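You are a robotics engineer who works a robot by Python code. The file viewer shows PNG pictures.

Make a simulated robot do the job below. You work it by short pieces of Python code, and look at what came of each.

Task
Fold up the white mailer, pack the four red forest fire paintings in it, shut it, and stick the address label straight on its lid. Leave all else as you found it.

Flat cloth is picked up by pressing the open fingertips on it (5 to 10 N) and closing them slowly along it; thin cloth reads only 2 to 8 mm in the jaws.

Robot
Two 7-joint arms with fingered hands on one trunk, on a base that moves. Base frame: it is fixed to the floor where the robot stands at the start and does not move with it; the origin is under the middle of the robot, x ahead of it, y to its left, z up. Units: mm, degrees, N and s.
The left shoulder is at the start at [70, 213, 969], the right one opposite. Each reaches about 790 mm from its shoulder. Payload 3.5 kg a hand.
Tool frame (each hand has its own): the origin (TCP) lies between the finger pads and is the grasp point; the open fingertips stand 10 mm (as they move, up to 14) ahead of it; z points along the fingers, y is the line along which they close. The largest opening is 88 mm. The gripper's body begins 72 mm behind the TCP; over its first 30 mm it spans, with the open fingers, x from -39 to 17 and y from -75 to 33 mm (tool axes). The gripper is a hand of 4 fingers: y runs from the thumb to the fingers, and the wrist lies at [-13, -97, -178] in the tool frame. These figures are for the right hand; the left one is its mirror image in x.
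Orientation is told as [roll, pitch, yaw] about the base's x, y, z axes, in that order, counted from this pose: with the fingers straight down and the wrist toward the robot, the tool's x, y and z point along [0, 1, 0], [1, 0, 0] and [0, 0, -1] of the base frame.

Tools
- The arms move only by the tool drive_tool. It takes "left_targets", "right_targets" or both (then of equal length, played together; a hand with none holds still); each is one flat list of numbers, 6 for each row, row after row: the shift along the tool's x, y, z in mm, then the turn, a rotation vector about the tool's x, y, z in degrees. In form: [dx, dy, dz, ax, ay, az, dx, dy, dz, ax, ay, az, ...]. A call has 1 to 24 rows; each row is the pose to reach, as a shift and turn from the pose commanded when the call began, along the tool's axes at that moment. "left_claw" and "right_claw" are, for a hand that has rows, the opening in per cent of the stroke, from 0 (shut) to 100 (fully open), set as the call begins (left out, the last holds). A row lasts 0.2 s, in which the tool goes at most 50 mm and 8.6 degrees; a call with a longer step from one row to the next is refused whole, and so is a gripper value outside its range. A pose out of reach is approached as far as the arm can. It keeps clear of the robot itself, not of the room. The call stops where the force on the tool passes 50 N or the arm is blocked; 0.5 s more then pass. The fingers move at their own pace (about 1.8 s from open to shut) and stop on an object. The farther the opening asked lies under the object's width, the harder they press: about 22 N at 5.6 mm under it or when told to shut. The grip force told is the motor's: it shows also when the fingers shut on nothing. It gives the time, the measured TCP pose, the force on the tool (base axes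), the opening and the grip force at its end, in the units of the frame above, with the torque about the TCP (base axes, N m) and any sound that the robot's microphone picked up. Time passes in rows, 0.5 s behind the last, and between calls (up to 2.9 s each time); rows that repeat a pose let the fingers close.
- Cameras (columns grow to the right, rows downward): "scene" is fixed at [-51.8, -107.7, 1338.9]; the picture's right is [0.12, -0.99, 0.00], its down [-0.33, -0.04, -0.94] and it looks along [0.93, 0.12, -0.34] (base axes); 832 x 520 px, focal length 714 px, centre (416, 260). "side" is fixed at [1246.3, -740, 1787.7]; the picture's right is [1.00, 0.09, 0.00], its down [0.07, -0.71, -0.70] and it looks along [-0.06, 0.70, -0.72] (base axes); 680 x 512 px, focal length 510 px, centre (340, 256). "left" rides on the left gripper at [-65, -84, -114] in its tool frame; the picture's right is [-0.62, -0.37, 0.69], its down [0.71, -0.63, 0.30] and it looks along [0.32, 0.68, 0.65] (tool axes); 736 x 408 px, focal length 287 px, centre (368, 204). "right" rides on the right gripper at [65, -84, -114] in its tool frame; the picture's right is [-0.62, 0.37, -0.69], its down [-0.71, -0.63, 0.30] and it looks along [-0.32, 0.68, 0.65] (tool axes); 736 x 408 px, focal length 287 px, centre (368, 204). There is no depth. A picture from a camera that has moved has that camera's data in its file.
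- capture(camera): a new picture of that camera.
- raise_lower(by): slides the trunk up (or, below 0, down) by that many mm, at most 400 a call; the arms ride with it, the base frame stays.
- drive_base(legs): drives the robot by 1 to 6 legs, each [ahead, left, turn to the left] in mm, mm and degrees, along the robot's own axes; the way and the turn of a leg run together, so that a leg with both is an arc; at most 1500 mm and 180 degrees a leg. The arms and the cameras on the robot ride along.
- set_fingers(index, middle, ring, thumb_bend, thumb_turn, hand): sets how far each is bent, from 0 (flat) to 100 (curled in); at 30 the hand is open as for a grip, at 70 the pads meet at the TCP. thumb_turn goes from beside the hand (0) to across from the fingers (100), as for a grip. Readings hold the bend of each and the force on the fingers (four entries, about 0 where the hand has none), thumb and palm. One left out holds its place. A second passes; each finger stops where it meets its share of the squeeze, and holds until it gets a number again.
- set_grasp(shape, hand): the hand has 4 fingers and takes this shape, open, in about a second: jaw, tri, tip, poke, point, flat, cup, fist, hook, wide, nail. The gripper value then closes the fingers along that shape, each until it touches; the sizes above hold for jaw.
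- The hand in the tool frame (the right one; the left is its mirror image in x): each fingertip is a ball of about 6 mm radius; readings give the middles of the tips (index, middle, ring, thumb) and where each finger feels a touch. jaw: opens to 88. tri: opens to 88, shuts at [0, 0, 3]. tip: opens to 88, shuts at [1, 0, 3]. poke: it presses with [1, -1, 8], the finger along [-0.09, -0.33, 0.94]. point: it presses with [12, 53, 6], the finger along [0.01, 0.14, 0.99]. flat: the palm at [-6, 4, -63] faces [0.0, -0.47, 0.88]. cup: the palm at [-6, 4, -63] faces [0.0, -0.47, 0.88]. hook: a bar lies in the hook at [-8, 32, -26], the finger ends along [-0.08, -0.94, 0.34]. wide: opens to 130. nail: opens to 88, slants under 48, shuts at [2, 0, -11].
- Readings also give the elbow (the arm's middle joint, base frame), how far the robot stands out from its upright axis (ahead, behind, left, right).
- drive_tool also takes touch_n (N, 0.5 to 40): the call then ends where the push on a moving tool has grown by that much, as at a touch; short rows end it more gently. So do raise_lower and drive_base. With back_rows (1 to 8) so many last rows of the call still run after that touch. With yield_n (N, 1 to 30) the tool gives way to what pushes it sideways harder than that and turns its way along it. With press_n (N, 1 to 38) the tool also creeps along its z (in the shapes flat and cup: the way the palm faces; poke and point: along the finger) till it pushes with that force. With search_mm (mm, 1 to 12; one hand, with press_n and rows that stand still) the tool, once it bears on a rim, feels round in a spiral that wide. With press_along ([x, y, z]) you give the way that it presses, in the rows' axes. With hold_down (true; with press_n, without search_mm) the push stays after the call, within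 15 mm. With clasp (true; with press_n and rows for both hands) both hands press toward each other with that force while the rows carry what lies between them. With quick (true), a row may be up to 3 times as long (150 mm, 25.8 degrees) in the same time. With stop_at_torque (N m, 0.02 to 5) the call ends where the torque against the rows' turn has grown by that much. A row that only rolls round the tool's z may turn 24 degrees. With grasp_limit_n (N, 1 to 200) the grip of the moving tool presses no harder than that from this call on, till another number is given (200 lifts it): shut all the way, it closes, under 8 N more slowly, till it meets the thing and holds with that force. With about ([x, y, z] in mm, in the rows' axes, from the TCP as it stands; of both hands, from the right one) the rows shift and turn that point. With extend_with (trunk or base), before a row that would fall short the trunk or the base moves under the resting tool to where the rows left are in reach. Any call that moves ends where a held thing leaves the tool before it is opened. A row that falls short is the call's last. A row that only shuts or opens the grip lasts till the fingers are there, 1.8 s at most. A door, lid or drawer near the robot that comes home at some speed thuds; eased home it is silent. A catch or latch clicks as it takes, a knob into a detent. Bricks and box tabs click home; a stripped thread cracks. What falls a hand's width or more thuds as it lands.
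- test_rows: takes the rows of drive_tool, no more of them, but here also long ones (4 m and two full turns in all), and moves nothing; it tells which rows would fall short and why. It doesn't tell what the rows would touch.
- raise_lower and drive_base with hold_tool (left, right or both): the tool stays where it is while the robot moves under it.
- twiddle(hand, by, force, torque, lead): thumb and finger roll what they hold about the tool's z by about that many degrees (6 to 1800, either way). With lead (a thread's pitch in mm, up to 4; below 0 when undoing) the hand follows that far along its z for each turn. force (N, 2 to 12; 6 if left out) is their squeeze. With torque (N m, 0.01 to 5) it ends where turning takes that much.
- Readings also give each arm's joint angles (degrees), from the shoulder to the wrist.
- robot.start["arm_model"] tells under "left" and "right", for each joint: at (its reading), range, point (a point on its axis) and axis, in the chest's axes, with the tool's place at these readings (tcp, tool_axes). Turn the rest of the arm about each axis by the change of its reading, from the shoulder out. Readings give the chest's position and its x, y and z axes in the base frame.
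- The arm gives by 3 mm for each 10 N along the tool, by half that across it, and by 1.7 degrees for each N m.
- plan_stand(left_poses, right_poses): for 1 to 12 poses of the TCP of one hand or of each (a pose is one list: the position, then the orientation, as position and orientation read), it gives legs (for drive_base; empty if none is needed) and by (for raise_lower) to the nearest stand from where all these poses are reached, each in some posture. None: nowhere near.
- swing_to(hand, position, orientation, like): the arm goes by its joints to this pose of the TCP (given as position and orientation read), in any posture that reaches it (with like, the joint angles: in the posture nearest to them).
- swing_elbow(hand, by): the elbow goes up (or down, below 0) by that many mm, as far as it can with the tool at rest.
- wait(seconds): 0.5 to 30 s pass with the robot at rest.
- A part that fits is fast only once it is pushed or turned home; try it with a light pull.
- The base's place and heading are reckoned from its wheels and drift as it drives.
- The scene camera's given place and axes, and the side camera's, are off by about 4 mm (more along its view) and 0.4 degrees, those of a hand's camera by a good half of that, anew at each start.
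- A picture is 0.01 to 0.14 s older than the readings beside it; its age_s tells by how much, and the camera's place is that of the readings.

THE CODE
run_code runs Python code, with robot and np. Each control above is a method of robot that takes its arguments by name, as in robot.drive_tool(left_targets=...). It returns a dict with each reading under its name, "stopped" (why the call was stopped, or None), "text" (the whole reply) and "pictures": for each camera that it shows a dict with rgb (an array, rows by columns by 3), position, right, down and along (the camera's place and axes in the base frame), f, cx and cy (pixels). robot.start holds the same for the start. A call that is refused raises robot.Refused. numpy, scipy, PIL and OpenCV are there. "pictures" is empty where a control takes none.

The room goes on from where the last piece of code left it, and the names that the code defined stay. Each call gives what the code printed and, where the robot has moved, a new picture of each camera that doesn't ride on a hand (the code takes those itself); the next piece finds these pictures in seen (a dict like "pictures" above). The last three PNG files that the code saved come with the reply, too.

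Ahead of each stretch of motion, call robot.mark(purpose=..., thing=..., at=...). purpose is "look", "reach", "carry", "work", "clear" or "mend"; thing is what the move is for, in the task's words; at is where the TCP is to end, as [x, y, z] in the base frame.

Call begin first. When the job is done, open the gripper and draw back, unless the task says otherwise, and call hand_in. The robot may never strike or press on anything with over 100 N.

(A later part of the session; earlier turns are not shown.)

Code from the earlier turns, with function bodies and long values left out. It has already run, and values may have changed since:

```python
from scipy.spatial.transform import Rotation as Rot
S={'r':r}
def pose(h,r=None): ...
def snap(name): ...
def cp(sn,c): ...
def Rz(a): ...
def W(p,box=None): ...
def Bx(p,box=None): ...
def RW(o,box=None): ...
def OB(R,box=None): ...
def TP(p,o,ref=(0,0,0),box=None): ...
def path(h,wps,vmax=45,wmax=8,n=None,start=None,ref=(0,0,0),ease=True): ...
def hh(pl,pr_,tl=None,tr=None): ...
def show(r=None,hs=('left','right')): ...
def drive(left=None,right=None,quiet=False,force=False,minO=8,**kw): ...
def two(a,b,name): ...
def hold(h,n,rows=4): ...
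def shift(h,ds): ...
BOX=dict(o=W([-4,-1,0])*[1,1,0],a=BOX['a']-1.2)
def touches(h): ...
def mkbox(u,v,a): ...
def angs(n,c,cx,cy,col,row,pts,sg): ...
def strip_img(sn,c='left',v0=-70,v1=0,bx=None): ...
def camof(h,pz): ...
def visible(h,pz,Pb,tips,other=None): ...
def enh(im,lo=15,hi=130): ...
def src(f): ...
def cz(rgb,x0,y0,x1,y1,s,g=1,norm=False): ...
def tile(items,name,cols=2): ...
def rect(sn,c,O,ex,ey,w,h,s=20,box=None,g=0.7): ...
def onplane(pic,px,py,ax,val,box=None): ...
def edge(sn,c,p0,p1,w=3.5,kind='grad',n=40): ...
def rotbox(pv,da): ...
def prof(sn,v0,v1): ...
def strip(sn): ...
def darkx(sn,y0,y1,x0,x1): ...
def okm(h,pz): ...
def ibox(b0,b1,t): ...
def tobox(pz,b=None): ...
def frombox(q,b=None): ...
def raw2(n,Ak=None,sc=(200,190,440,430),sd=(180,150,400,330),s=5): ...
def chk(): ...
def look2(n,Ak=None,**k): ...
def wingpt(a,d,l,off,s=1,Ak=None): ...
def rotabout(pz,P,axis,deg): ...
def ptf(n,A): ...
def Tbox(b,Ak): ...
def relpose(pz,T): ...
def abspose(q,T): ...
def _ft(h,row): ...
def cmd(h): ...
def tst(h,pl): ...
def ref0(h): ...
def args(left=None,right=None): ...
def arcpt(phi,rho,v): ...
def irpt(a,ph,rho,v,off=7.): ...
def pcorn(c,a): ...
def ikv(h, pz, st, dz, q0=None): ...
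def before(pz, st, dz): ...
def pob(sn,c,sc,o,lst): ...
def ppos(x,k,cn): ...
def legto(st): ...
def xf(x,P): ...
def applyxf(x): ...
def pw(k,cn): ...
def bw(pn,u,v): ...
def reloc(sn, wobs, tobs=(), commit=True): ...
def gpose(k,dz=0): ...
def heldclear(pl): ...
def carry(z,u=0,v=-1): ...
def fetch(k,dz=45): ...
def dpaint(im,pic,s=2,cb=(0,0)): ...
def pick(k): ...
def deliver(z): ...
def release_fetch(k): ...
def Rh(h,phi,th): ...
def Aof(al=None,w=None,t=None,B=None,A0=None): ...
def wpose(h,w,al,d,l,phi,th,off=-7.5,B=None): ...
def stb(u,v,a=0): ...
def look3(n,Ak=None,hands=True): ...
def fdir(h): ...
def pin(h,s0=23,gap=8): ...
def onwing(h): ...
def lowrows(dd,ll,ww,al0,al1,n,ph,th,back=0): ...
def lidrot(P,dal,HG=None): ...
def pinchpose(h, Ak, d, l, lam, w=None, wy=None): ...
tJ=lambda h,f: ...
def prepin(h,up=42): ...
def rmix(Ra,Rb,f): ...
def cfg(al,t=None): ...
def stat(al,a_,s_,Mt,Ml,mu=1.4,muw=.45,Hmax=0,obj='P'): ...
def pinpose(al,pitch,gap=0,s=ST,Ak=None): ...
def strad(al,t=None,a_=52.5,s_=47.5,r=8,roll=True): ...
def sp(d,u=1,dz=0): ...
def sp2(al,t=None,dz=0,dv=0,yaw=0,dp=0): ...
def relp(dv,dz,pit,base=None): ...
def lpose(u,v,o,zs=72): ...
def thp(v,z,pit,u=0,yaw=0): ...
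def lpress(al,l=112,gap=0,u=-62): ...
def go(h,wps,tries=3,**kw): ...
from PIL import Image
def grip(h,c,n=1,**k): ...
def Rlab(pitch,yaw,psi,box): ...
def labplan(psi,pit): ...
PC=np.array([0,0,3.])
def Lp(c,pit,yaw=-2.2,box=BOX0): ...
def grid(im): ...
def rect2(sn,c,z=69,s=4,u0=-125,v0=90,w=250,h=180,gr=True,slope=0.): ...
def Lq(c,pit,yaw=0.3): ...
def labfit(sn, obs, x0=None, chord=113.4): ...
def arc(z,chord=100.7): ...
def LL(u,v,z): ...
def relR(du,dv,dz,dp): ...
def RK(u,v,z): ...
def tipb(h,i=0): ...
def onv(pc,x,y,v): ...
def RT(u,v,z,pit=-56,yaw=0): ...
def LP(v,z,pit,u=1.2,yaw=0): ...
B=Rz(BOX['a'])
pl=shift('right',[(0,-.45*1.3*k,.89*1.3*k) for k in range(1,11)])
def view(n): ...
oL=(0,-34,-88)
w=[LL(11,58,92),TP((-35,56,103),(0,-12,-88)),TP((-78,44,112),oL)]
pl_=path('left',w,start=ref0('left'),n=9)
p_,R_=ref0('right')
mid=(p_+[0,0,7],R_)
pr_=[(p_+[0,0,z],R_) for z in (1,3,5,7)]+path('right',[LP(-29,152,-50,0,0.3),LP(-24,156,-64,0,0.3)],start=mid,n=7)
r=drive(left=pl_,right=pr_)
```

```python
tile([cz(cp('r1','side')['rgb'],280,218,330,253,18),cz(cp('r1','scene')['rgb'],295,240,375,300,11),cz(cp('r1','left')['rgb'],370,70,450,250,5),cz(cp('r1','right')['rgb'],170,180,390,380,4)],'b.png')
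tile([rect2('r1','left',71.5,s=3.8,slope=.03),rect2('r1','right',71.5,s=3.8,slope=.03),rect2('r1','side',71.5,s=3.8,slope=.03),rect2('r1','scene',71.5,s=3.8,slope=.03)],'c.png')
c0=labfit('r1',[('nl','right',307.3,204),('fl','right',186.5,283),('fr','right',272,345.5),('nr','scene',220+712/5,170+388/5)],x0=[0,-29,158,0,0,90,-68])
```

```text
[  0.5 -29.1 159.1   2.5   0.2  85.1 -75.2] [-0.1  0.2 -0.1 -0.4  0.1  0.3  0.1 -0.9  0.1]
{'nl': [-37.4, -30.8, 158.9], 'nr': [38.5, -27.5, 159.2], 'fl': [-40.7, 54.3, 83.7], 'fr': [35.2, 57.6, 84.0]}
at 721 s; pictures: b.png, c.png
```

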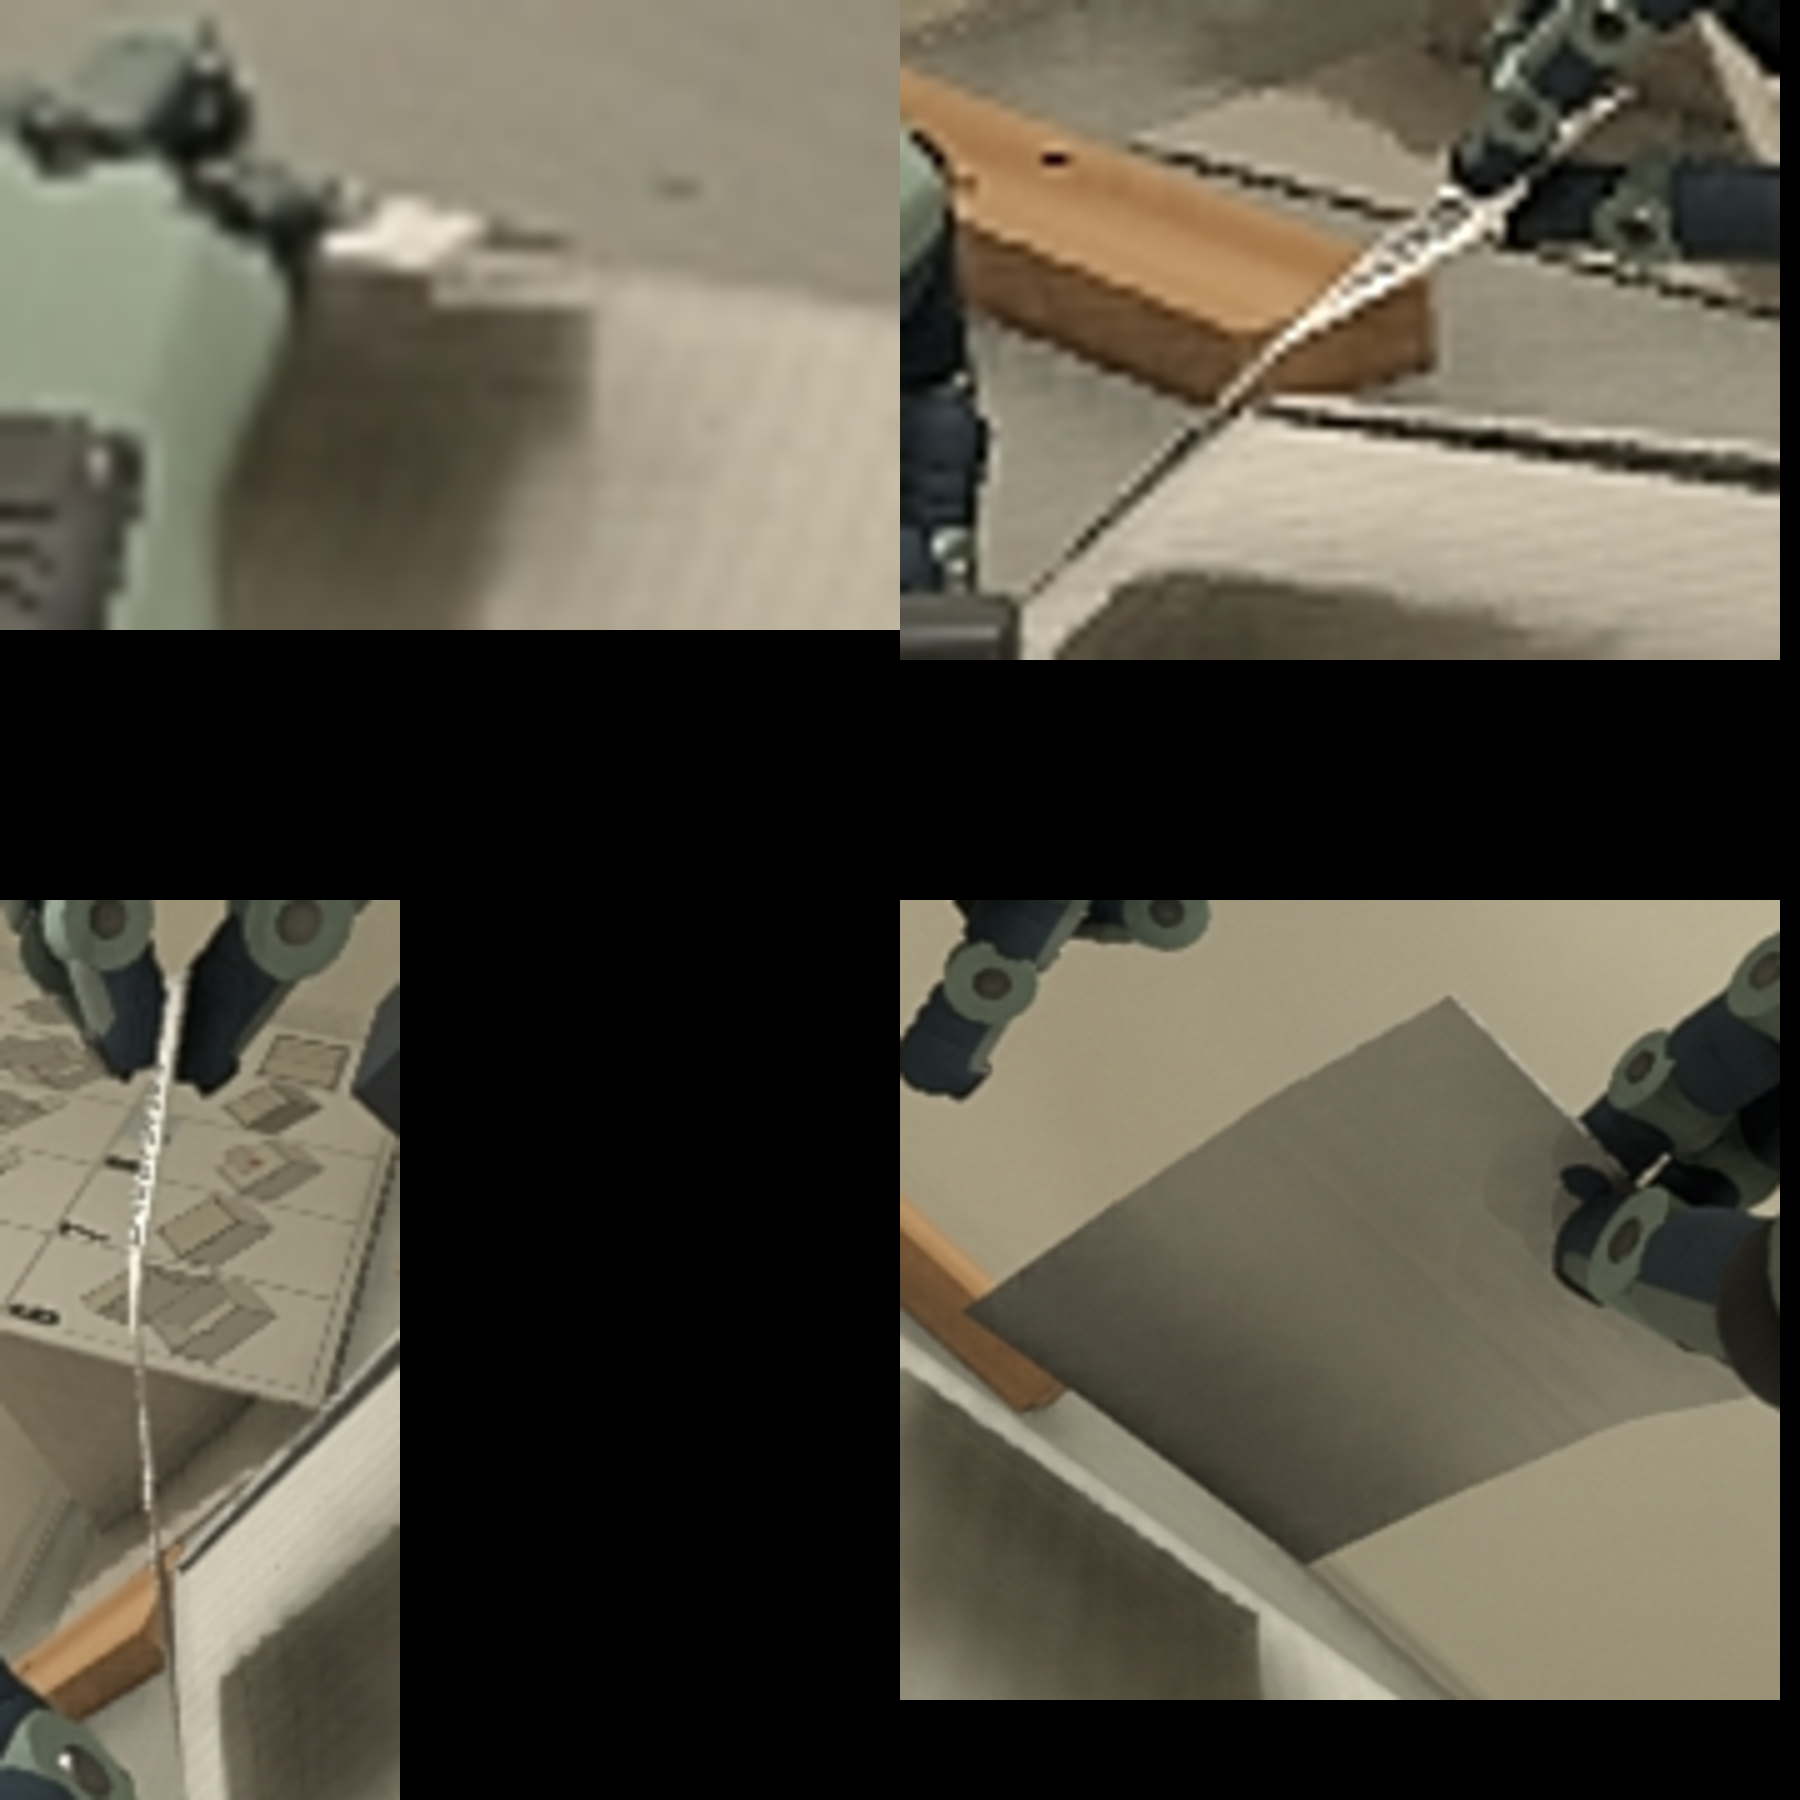

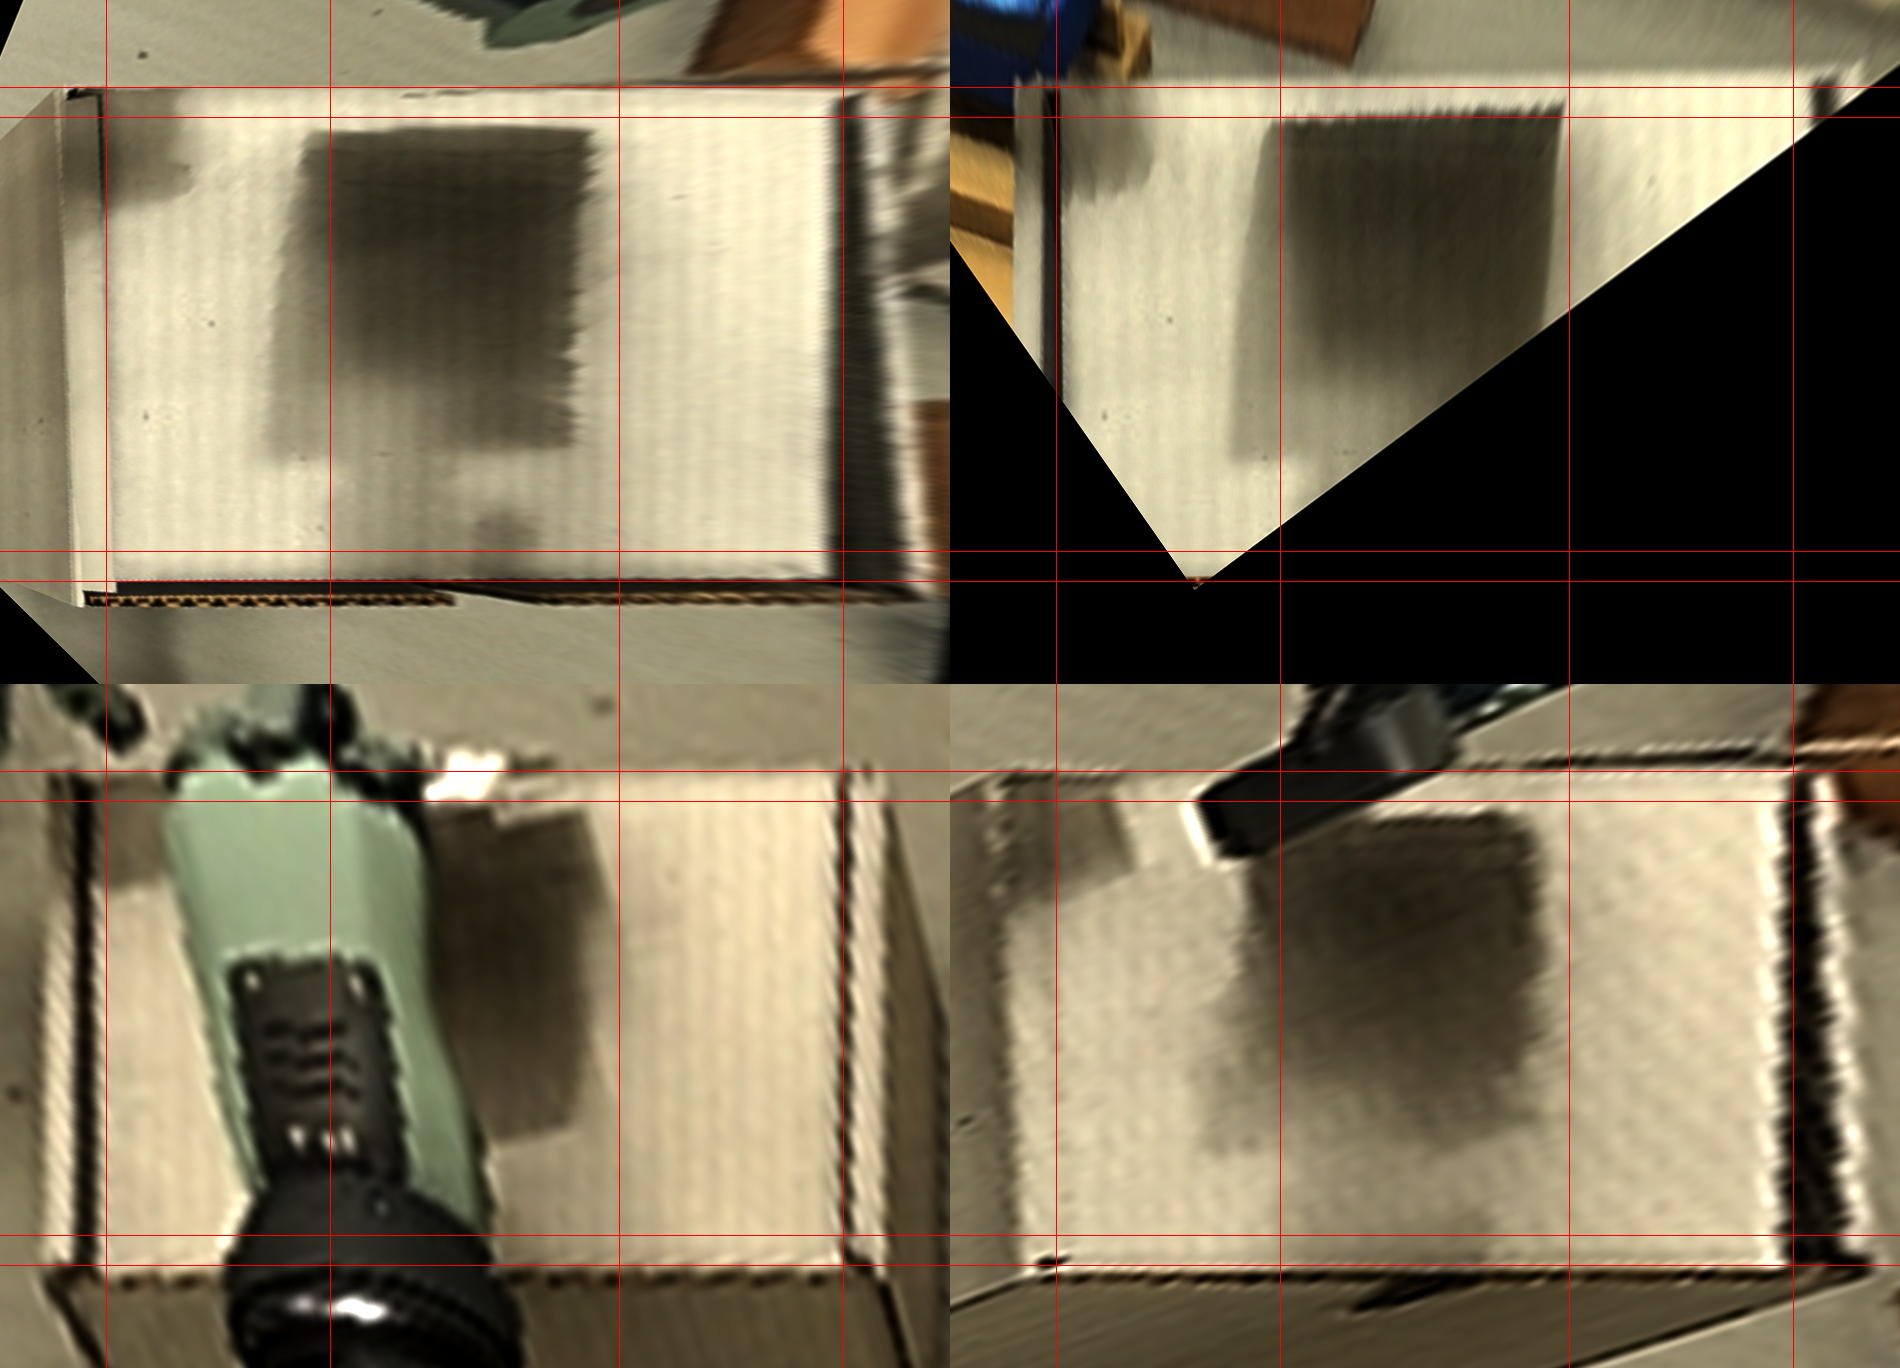

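```python
c0=labfit('r1',[('nl','right',307.5,204),('fl','right',186.2,282.5),('fr','right',272.2,346),('nr','scene',295+(1635-900)/11,240+92/11),('nr','side',280+422/18,218+268/18),('fr','side',280+578/18,218+243/18)],x0=[0,-29,158,0,0,90,-68])
e=c0['fr']-c0['fl'];yw=np.degrees(np.arctan2(e[1],e[0]));rl=np.degrees(np.arcsin(e[2]/76));print(yw,rl)
p_,R_=pose('right');pc_,Rc_=ref0('right')
dR=B@Rot.from_euler('zy',[-(yw-0.4),rl*.7],degrees=True).as_matrix()@B.T
Rn=dR@Rc_
LT2={k:R_.T@(W(c0[k])-p_) for k in c0};Fc=(LT2['fl']+LT2['fr'])/2
pt=W((0,60,71.3))-Rn@Fc
for k in LT2: print(k,Bx(pt+Rn@LT2[k]).round(1))
c1=Bx(pt+Rn@PC);ch=np.hypot(60-c1[1],c1[2]-71);print(c1,ch)
def arc(z,dp,chord=ch-.2):
    R=B@Rot.from_euler('x',dp,degrees=True).as_matrix()@B.T@Rn
    return (W((c1[0],60-np.sqrt(chord**2-(z-71)**2),z))-R@PC,R)
w=[(pt+[0,0,3],Rn),(pt,Rn),arc(132,0.5),arc(118,1.5),arc(104,2.5),arc(93,3)]
pl=path('right',w,start=ref0('right'),n=12)
print([Bx(p+R@PC).round(1).tolist() for p,R in pl],OB(pl[-1][1]))
print(robot.test_rows(**args(None,pl))['text'][:200])
```

```text
[  0.4 -29.8 158.9   2.5   0.1  84.7 -74.8] [-0.3 -0.  -0.1 -0.2 -0.1 -0.1  1.  -1.5  1.6  0.1  2.8  0.6 -0.2]
{'nl': [-37.6, -31.5, 158.9], 'nr': [38.3, -28.1, 159.0], 'fl': [-41.2, 53.2, 84.0], 'fr': [34.8, 56.5, 84.2]}
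2.5172487023264756 0.11864110968697865
nl [-37.5 -25.  146.1]
nr [ 38.5 -24.5 146.2]
fl [-38.   59.7  71.3]
fr [38.  60.3 71.3]
[  2.  -17.8 142. ] 105.36012976951481
[[1.8, -20.4, 152.3], [2.0, -18.0, 146.9], [2.0, -18.0, 140.9], [2.0, -21.9, 135.9], [2.0, -26.4, 131.0], [2.0, -29.8, 125.6], [2.0, -33.0, 120.1], [2.0, -35.8, 114.4], [2.0, -38.2, 108.5], [2.0, -40.3, 102.5], [2.0, -42.0, 96.4], [2.0, -42.8, 93.0]] [  0.9 -66.9  -2.4]
every row is in reach
right fingertips at the last pose, as now bent (base frame): [[1053.0, 104.0, 898.0], [1067.0, 102.0, 898.0], [1067.0, 43.0, 913.0], [1059.0, 99.0, 891.0]]
at 721 s; pictures: scene, side
```

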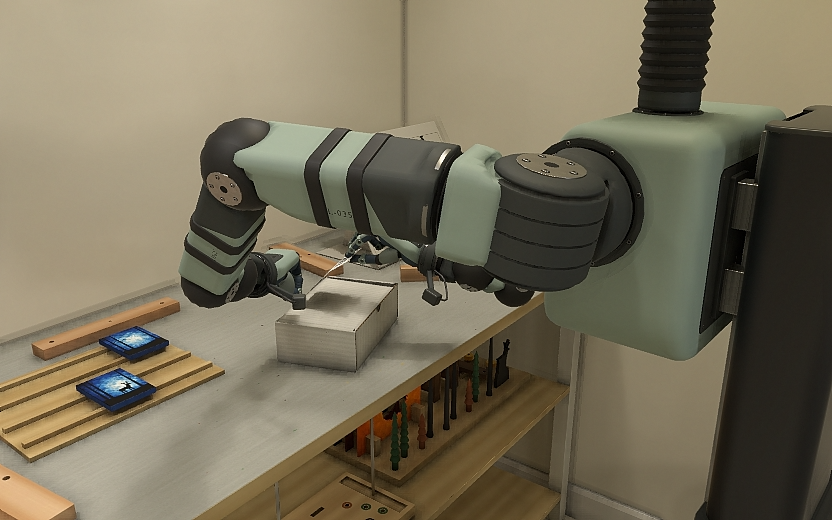

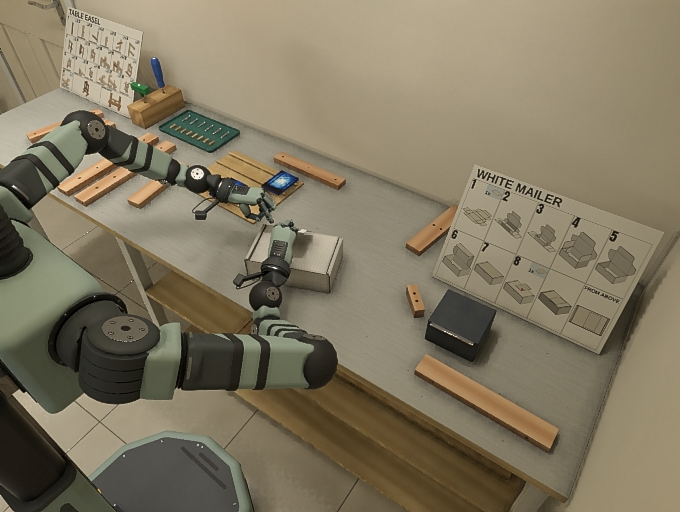

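```python
robot.mark(purpose='mend',thing='address label',at=pl[-1][0].round(1).tolist())
r=drive(right=pl)
print(Bx(pose('right')[0]+pose('right')[1]@PC),r['right_fingertips'],r['left_fingertips'],r['right_elbow'])
snap('r2')
tile([rect2('r2','left',71.5,s=3.8,slope=.03),rect2('r2','side',71.5,s=3.8,slope=.03),rect2('r2','scene',71.5,s=3.8,slope=.03),cz(cp('r2','left')['rgb'],380,80,600,310,3)],'c.png')
```

```text
t 724.2 stopped None {}
right tcp [ -0.  -45.3  94.6] ori [  1.1 -66.6  -3. ] F [1.5 0.7 0.3] w 0.0 ff [3.1, 3.3, 0.0, 0.0, 6.5, 0.1] 
   idx [ -7.2 -40.5  96.7] th [  0.  -45.8  90.2] q [  51   33   69   92  -73   16 -130]
{'right_touch': [[8.0, -0.2, 1.9], [-6.5, 0.2, 2.5], None, [-0.1, 0.3, 2.9]], "right joints allow a turn about the tool's z of": [100.0, -160.0], 'stops so far': 1}
[  0.  -42.5  93.4] [[7.3, 3.7, 3.3], [-8.2, 3.8, 4.4], [-21.0, -4.3, -54.9], [-0.1, -4.2, 1.2]] [[-2.3, 1.1, 2.8], [8.0, -2.6, -38.9], [20.8, -6.0, -46.7], [-5.6, -2.0, -33.7]] [1119.0, -304.4, 996.0]
at 724 s; pictures: scene, side, c.png
```

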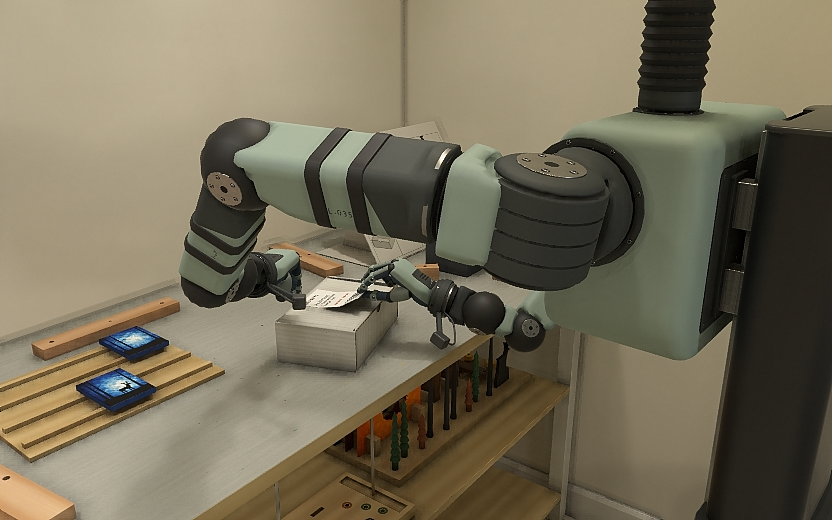

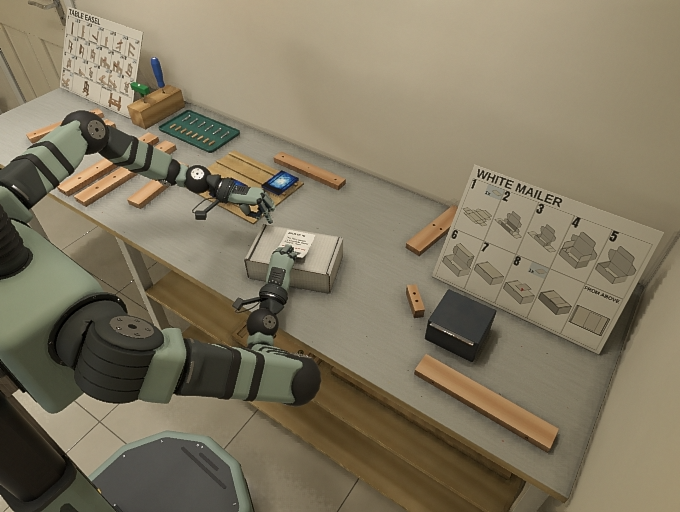

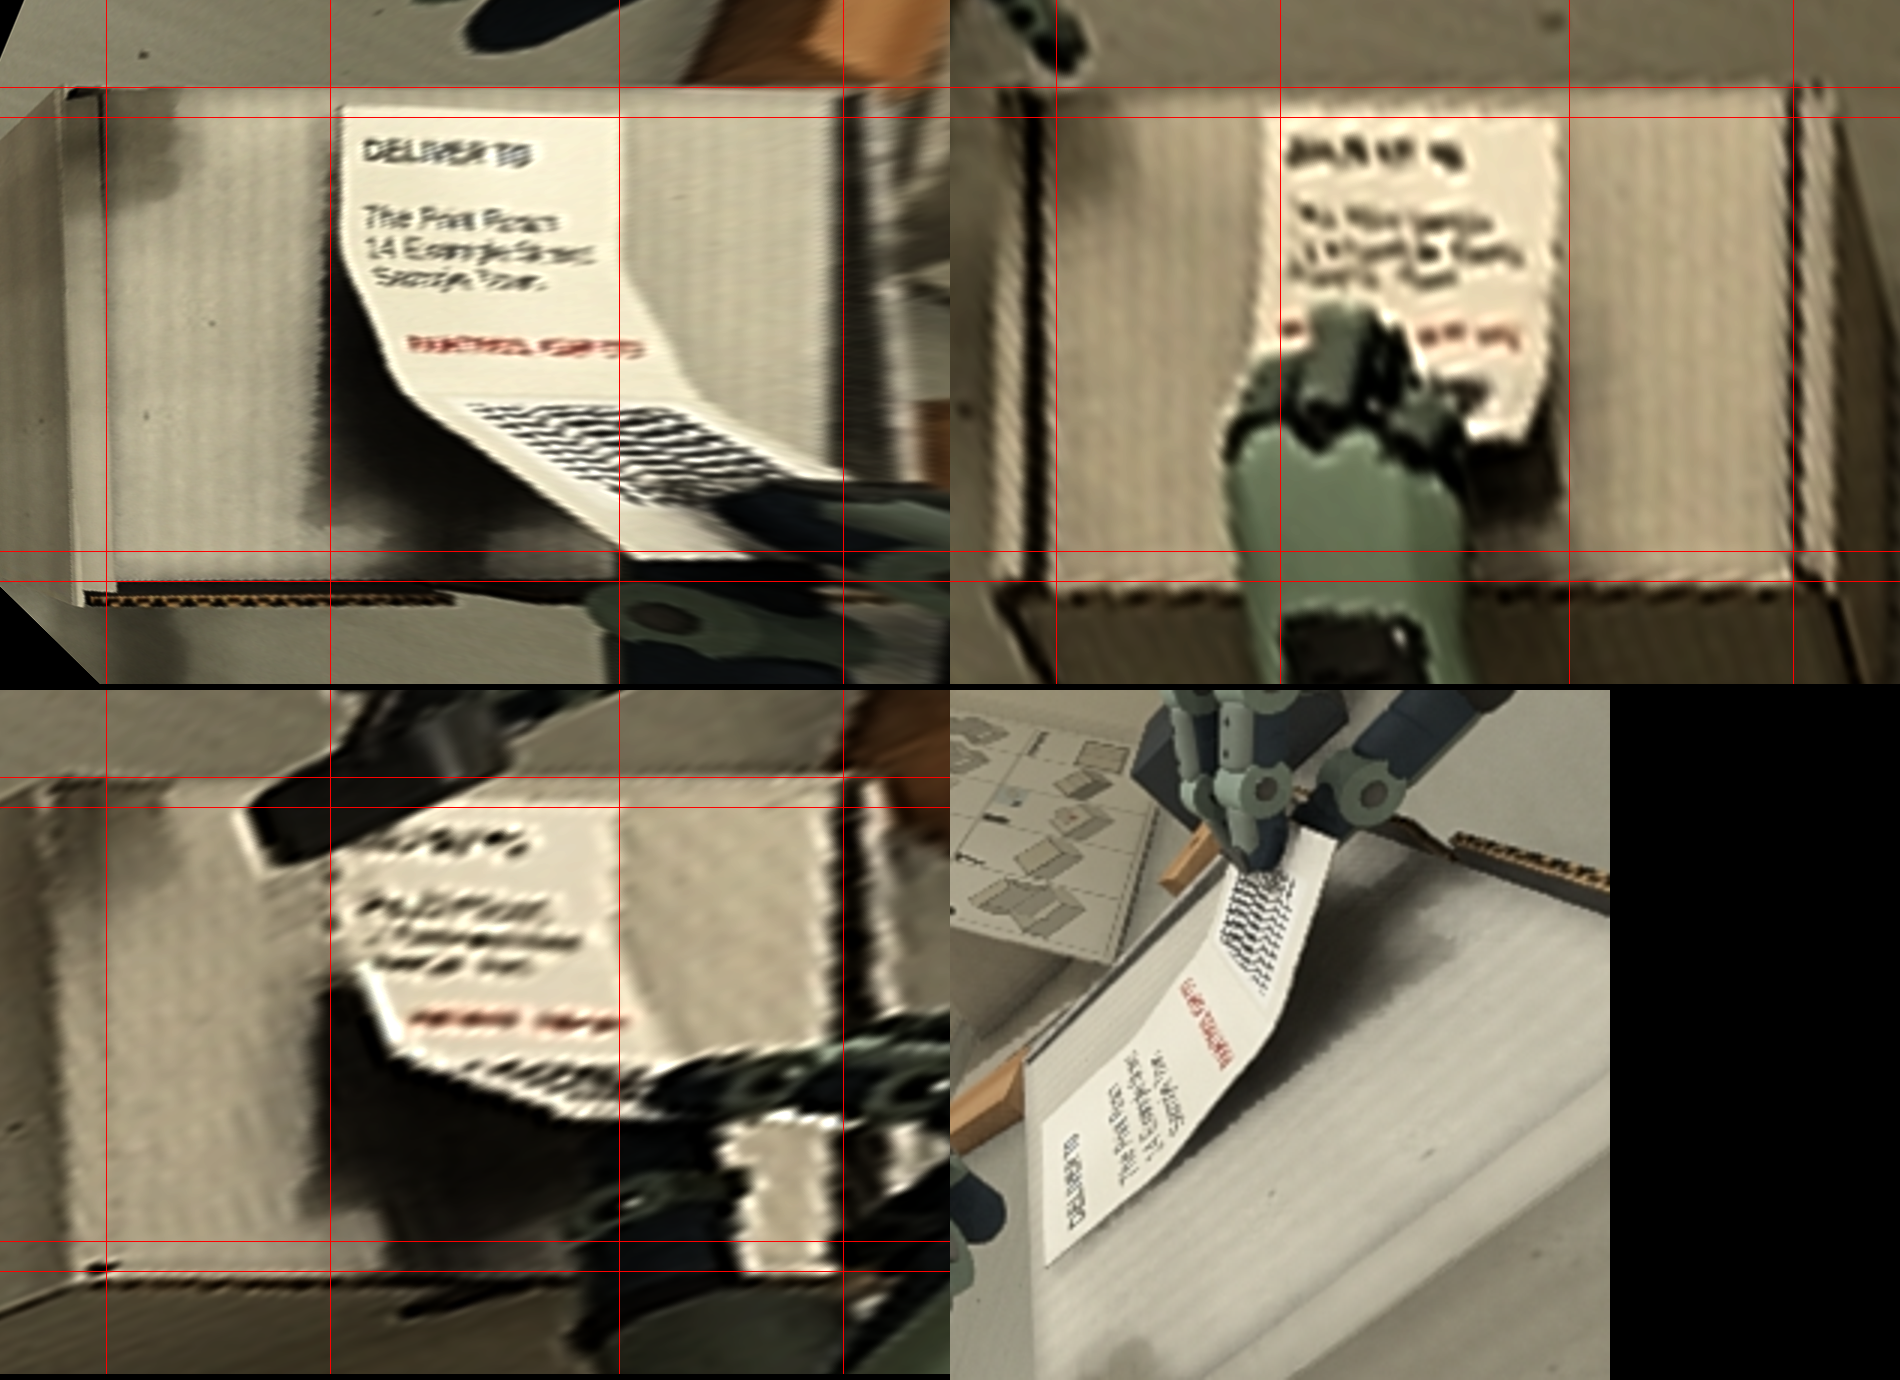

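```python
TIPL=np.array([-2.3,1.1,2.8]);oL=(0,-35,-88)
def LK(u,v,z): return TP((u,v,z),oL,ref=TIPL)
pl_=path('left',[LK(-25,42,97),LK(-1,42,80)],start=ref0('left'),vmax=20)
print(len(pl_),min(hh(pl_,[pose('right')])))
print(robot.test_rows(**args(pl_+[LK(0,42,74),LK(27,50,75),LK(27,-48,72),LK(-27,-48,72),LK(-27,50,75)],None))['text'][:200])
robot.mark(purpose='work',thing='address label',at=LK(-1,42,75)[0].round(1).tolist())
r=drive(left=pl_);print(tipb('left'))
hold('left',6,rows=6);show(S['r'],['right']);print(tipb('left'),S['r']['left_fingertips'])
snap('r3')
tile([rect2('r3','left',71.5,s=3.8,slope=.03),rect2('r3','side',71.5,s=3.8,slope=.03),cz(cp('r3','scene')['rgb'],270,250,400,340,7),cz(cp('r3','left')['rgb'],340,20,700,380,2)],'c.png')
```

```text
6 (69, 'idx', 'idxT')
every row is in reach
left fingertips at the last pose, as now bent (base frame): [[1050.0, 200.0, 876.0], [1025.0, 214.0, 908.0], [1020.0, 228.0, 913.0], [1026.0, 201.0, 904.0]]
t 726.4 stopped None {}
left tcp [-5.7 45.7 82.2] ori [  0.  -35.4 -88.4] F [ 0.4 -0.2  0.4] w 0.0 ff [0.0, 0.0, 0.0, 0.1, 0.0, 0.0] 
   idx [-3.1 43.5 80.5] th [-26.7  39.5 108.5] q [ 89  10  27  53 -44 -11 -61]
{'right_touch': [[7.6, 0.6, 2.1], [-6.6, 0.4, 3.2], None, [-0.1, -0.5, 2.8]], "left joints allow a turn about the tool's z of": [30.0, -140.0], 'stops so far': 1}
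[-3.1 43.5 80.5]
t 727.8 stopped None {}
left tcp [-5.  44.8 77.4] ori [  0.2 -35.6 -88.4] F [-0.6 -0.7  4.7] w 0.0 ff [5.5, 0.1, 0.1, 0.1, 0.0, 0.0] 
   idx [-2.4 42.6 75.7] th [-26.1  38.5 103.6] q [ 87   9  27  51 -45 -12 -61]
{'left_mean force': [-0.25, -0.38, 2.27], 'left_still pressing with': 6, 'left_touch': [[-1.9, -1.8, 5.4], None, None, None], 'right_mean force': [0.05, 0.56, -0.19], 'right_touch': [[7.1, -0.2, 2.9], [-7.9, -0.2, 2.0], None, [0.5, -0.5, 2.8]], "left joints allow a turn about the tool's z of": [20.0, -140.0], 'stops so far': 1}
t 727.8 stopped None {}
right tcp [  0.1 -46.4  94.8] ori [  1.1 -66.6  -2.9] F [-0.3  0.9  0. ] w 0.0 ff [2.7, 3.4, 0.0, 0.0, 6.6, 0.0] 
   idx [ -7.  -41.6  96.9] th [  0.4 -46.4  89.8] q [  51   33   69   92  -73   16 -130]
{'left_mean force': [-0.25, -0.38, 2.27], 'left_still pressing with': 6, 'left_touch': [[-1.9, -1.8, 5.4], None, None, None], 'right_mean force': [0.05, 0.56, -0.19], 'right_touch': [[7.1, -0.2, 2.9], [-7.9, -0.2, 2.0], None, [0.5, -0.5, 2.8]], "left joints allow a turn about the tool's z of": [20.0, -140.0], 'stops so far': 1}
[-2.4 42.6 75.7] [[-2.3, 1.1, 2.8], [8.0, -2.6, -38.9], [20.8, -6.0, -46.7], [-5.6, -2.0, -33.7]]
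at 728 s; pictures: scene, side, c.png
```

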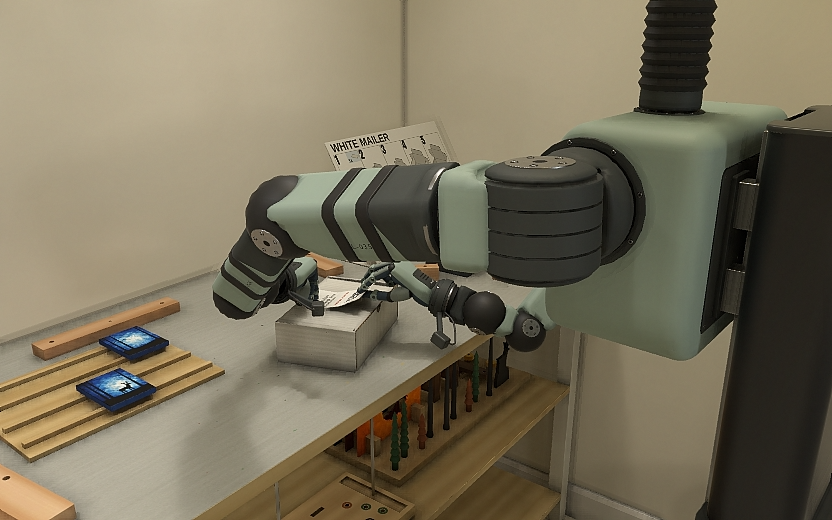

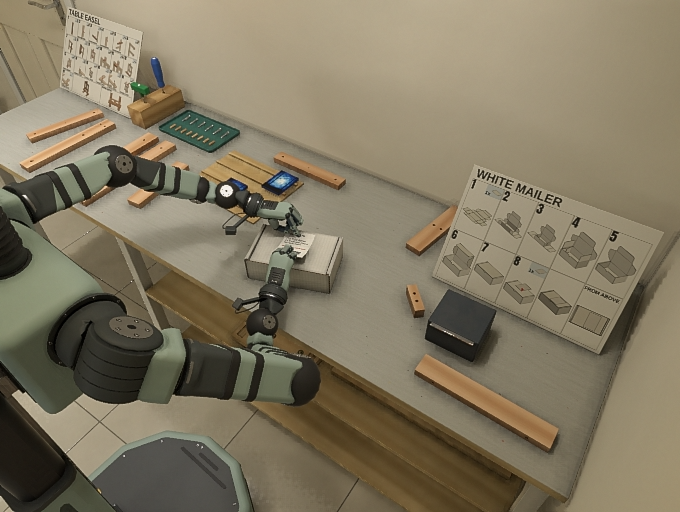

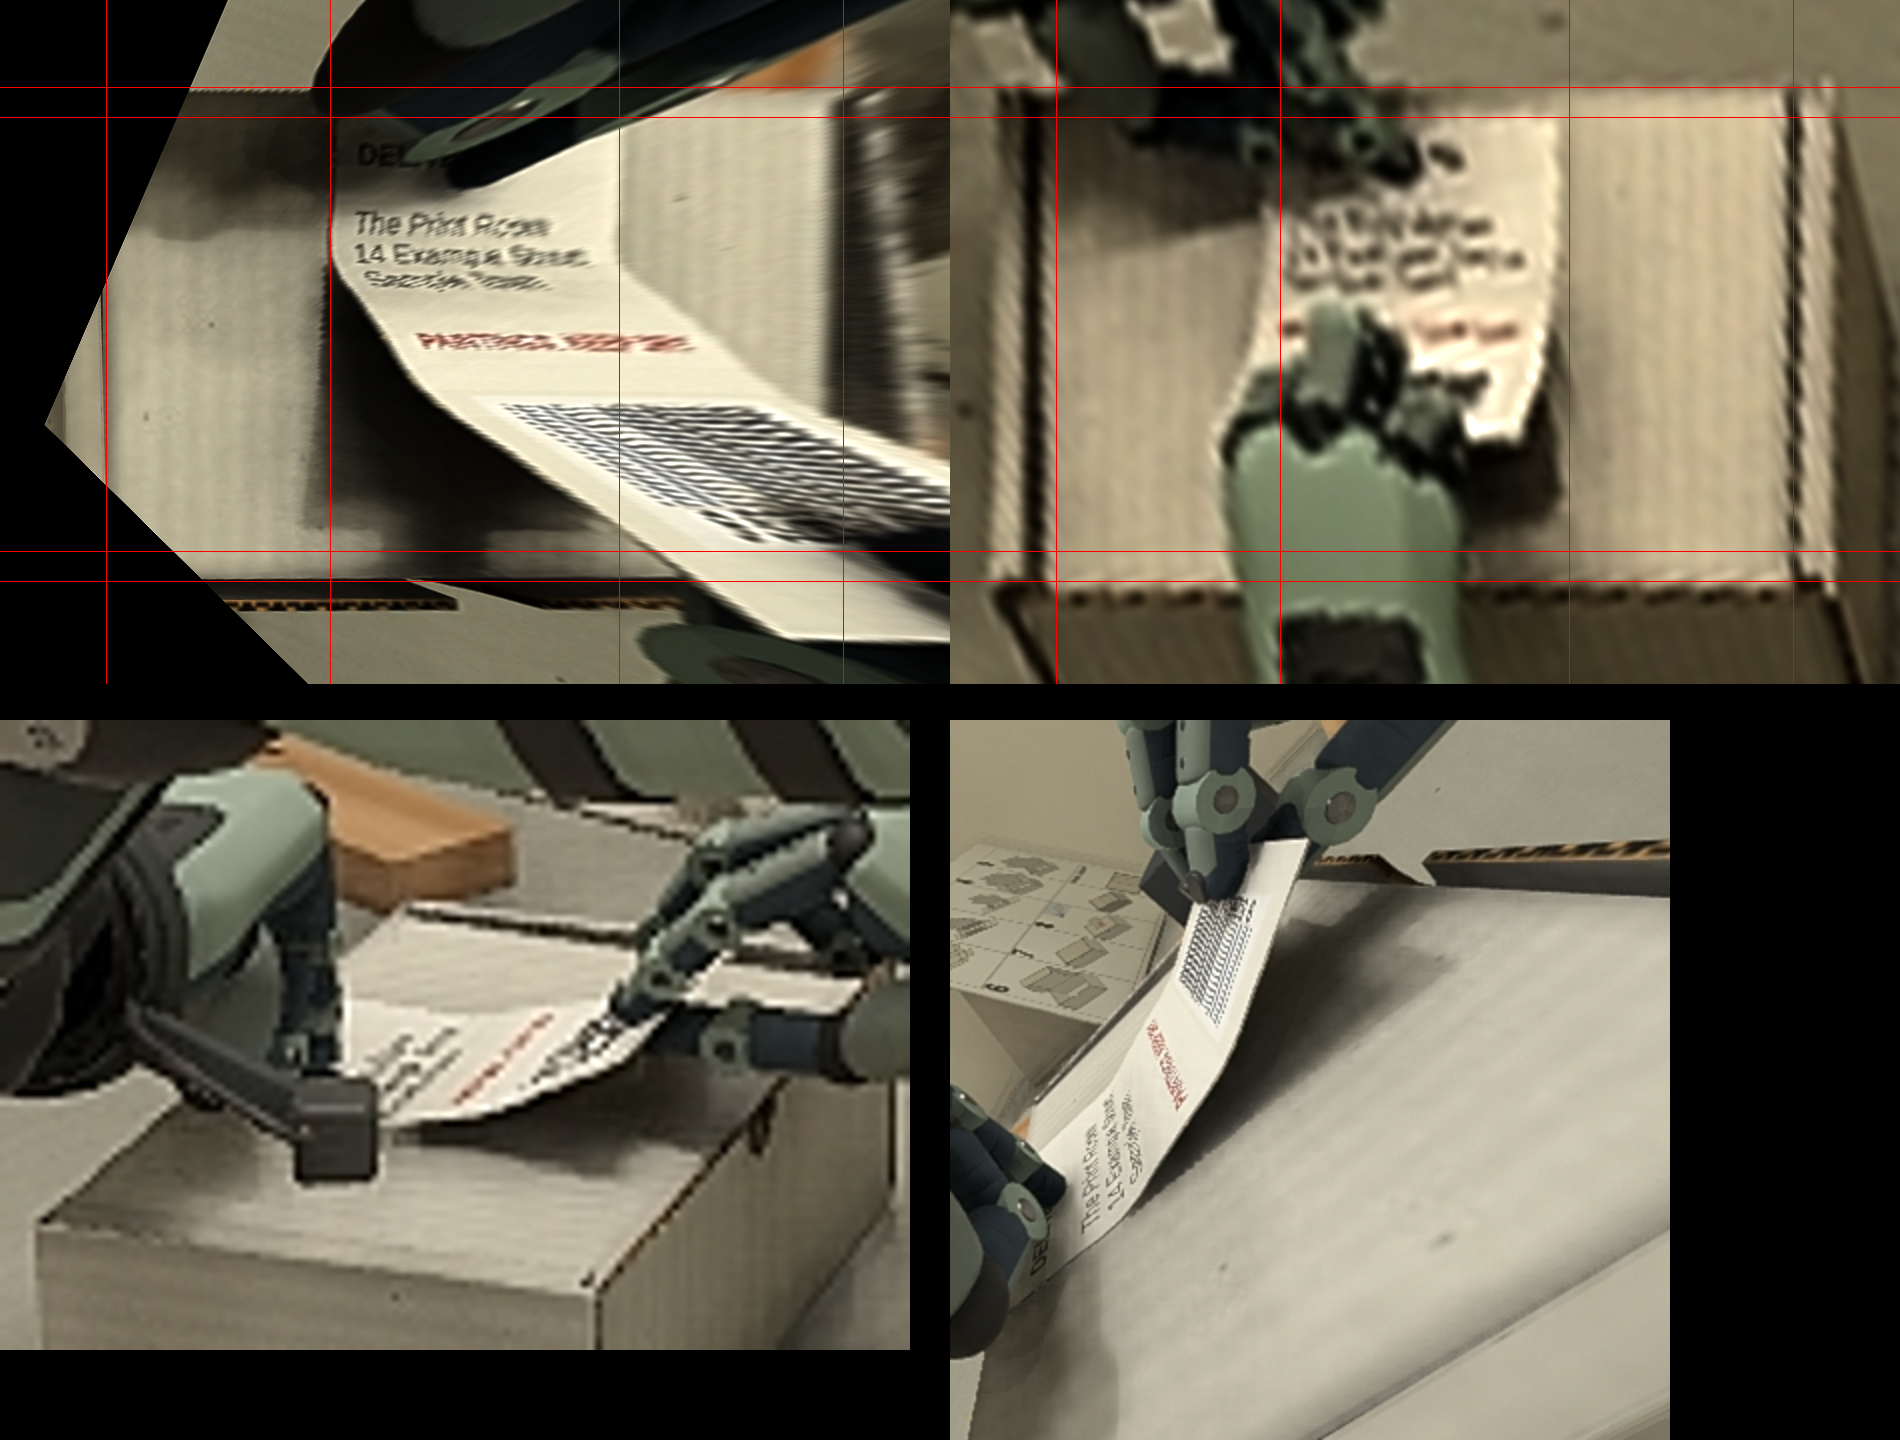

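```python
view('s0');show()
print(cp('s0','right')['rgb'].shape)
two(Image.fromarray(cp('s0','left')['rgb']).resize((1472,816)),Image.fromarray(cp('s0','right')['rgb']).resize((1472,816)),'a.png')
```

```text
t 727.8 stopped None {}
left tcp [-5.  44.8 77.4] ori [  0.2 -35.6 -88.4] F [-0.6 -0.7  4.7] w 0.0 ff [5.5, 0.1, 0.1, 0.1, 0.0, 0.0] 
   idx [-2.4 42.6 75.7] th [-26.1  38.5 103.6] q [ 87   9  27  51 -45 -12 -61]
right tcp [  0.1 -46.4  94.8] ori [  1.1 -66.6  -2.9] F [-0.3  0.9  0. ] w 0.0 ff [2.7, 3.4, 0.0, 0.0, 6.6, 0.0] 
   idx [ -7.  -41.6  96.9] th [  0.4 -46.4  89.8] q [  51   33   69   92  -73   16 -130]
{'left_mean force': [-0.25, -0.38, 2.27], 'left_still pressing with': 6, 'left_touch': [[-1.9, -1.8, 5.4], None, None, None], 'right_mean force': [0.05, 0.56, -0.19], 'right_touch': [[7.1, -0.2, 2.9], [-7.9, -0.2, 2.0], None, [0.5, -0.5, 2.8]], "left joints allow a turn about the tool's z of": [20.0, -140.0], 'stops so far': 1}
(408, 736, 3)
at 728 s; pictures: b.png, a.png
```

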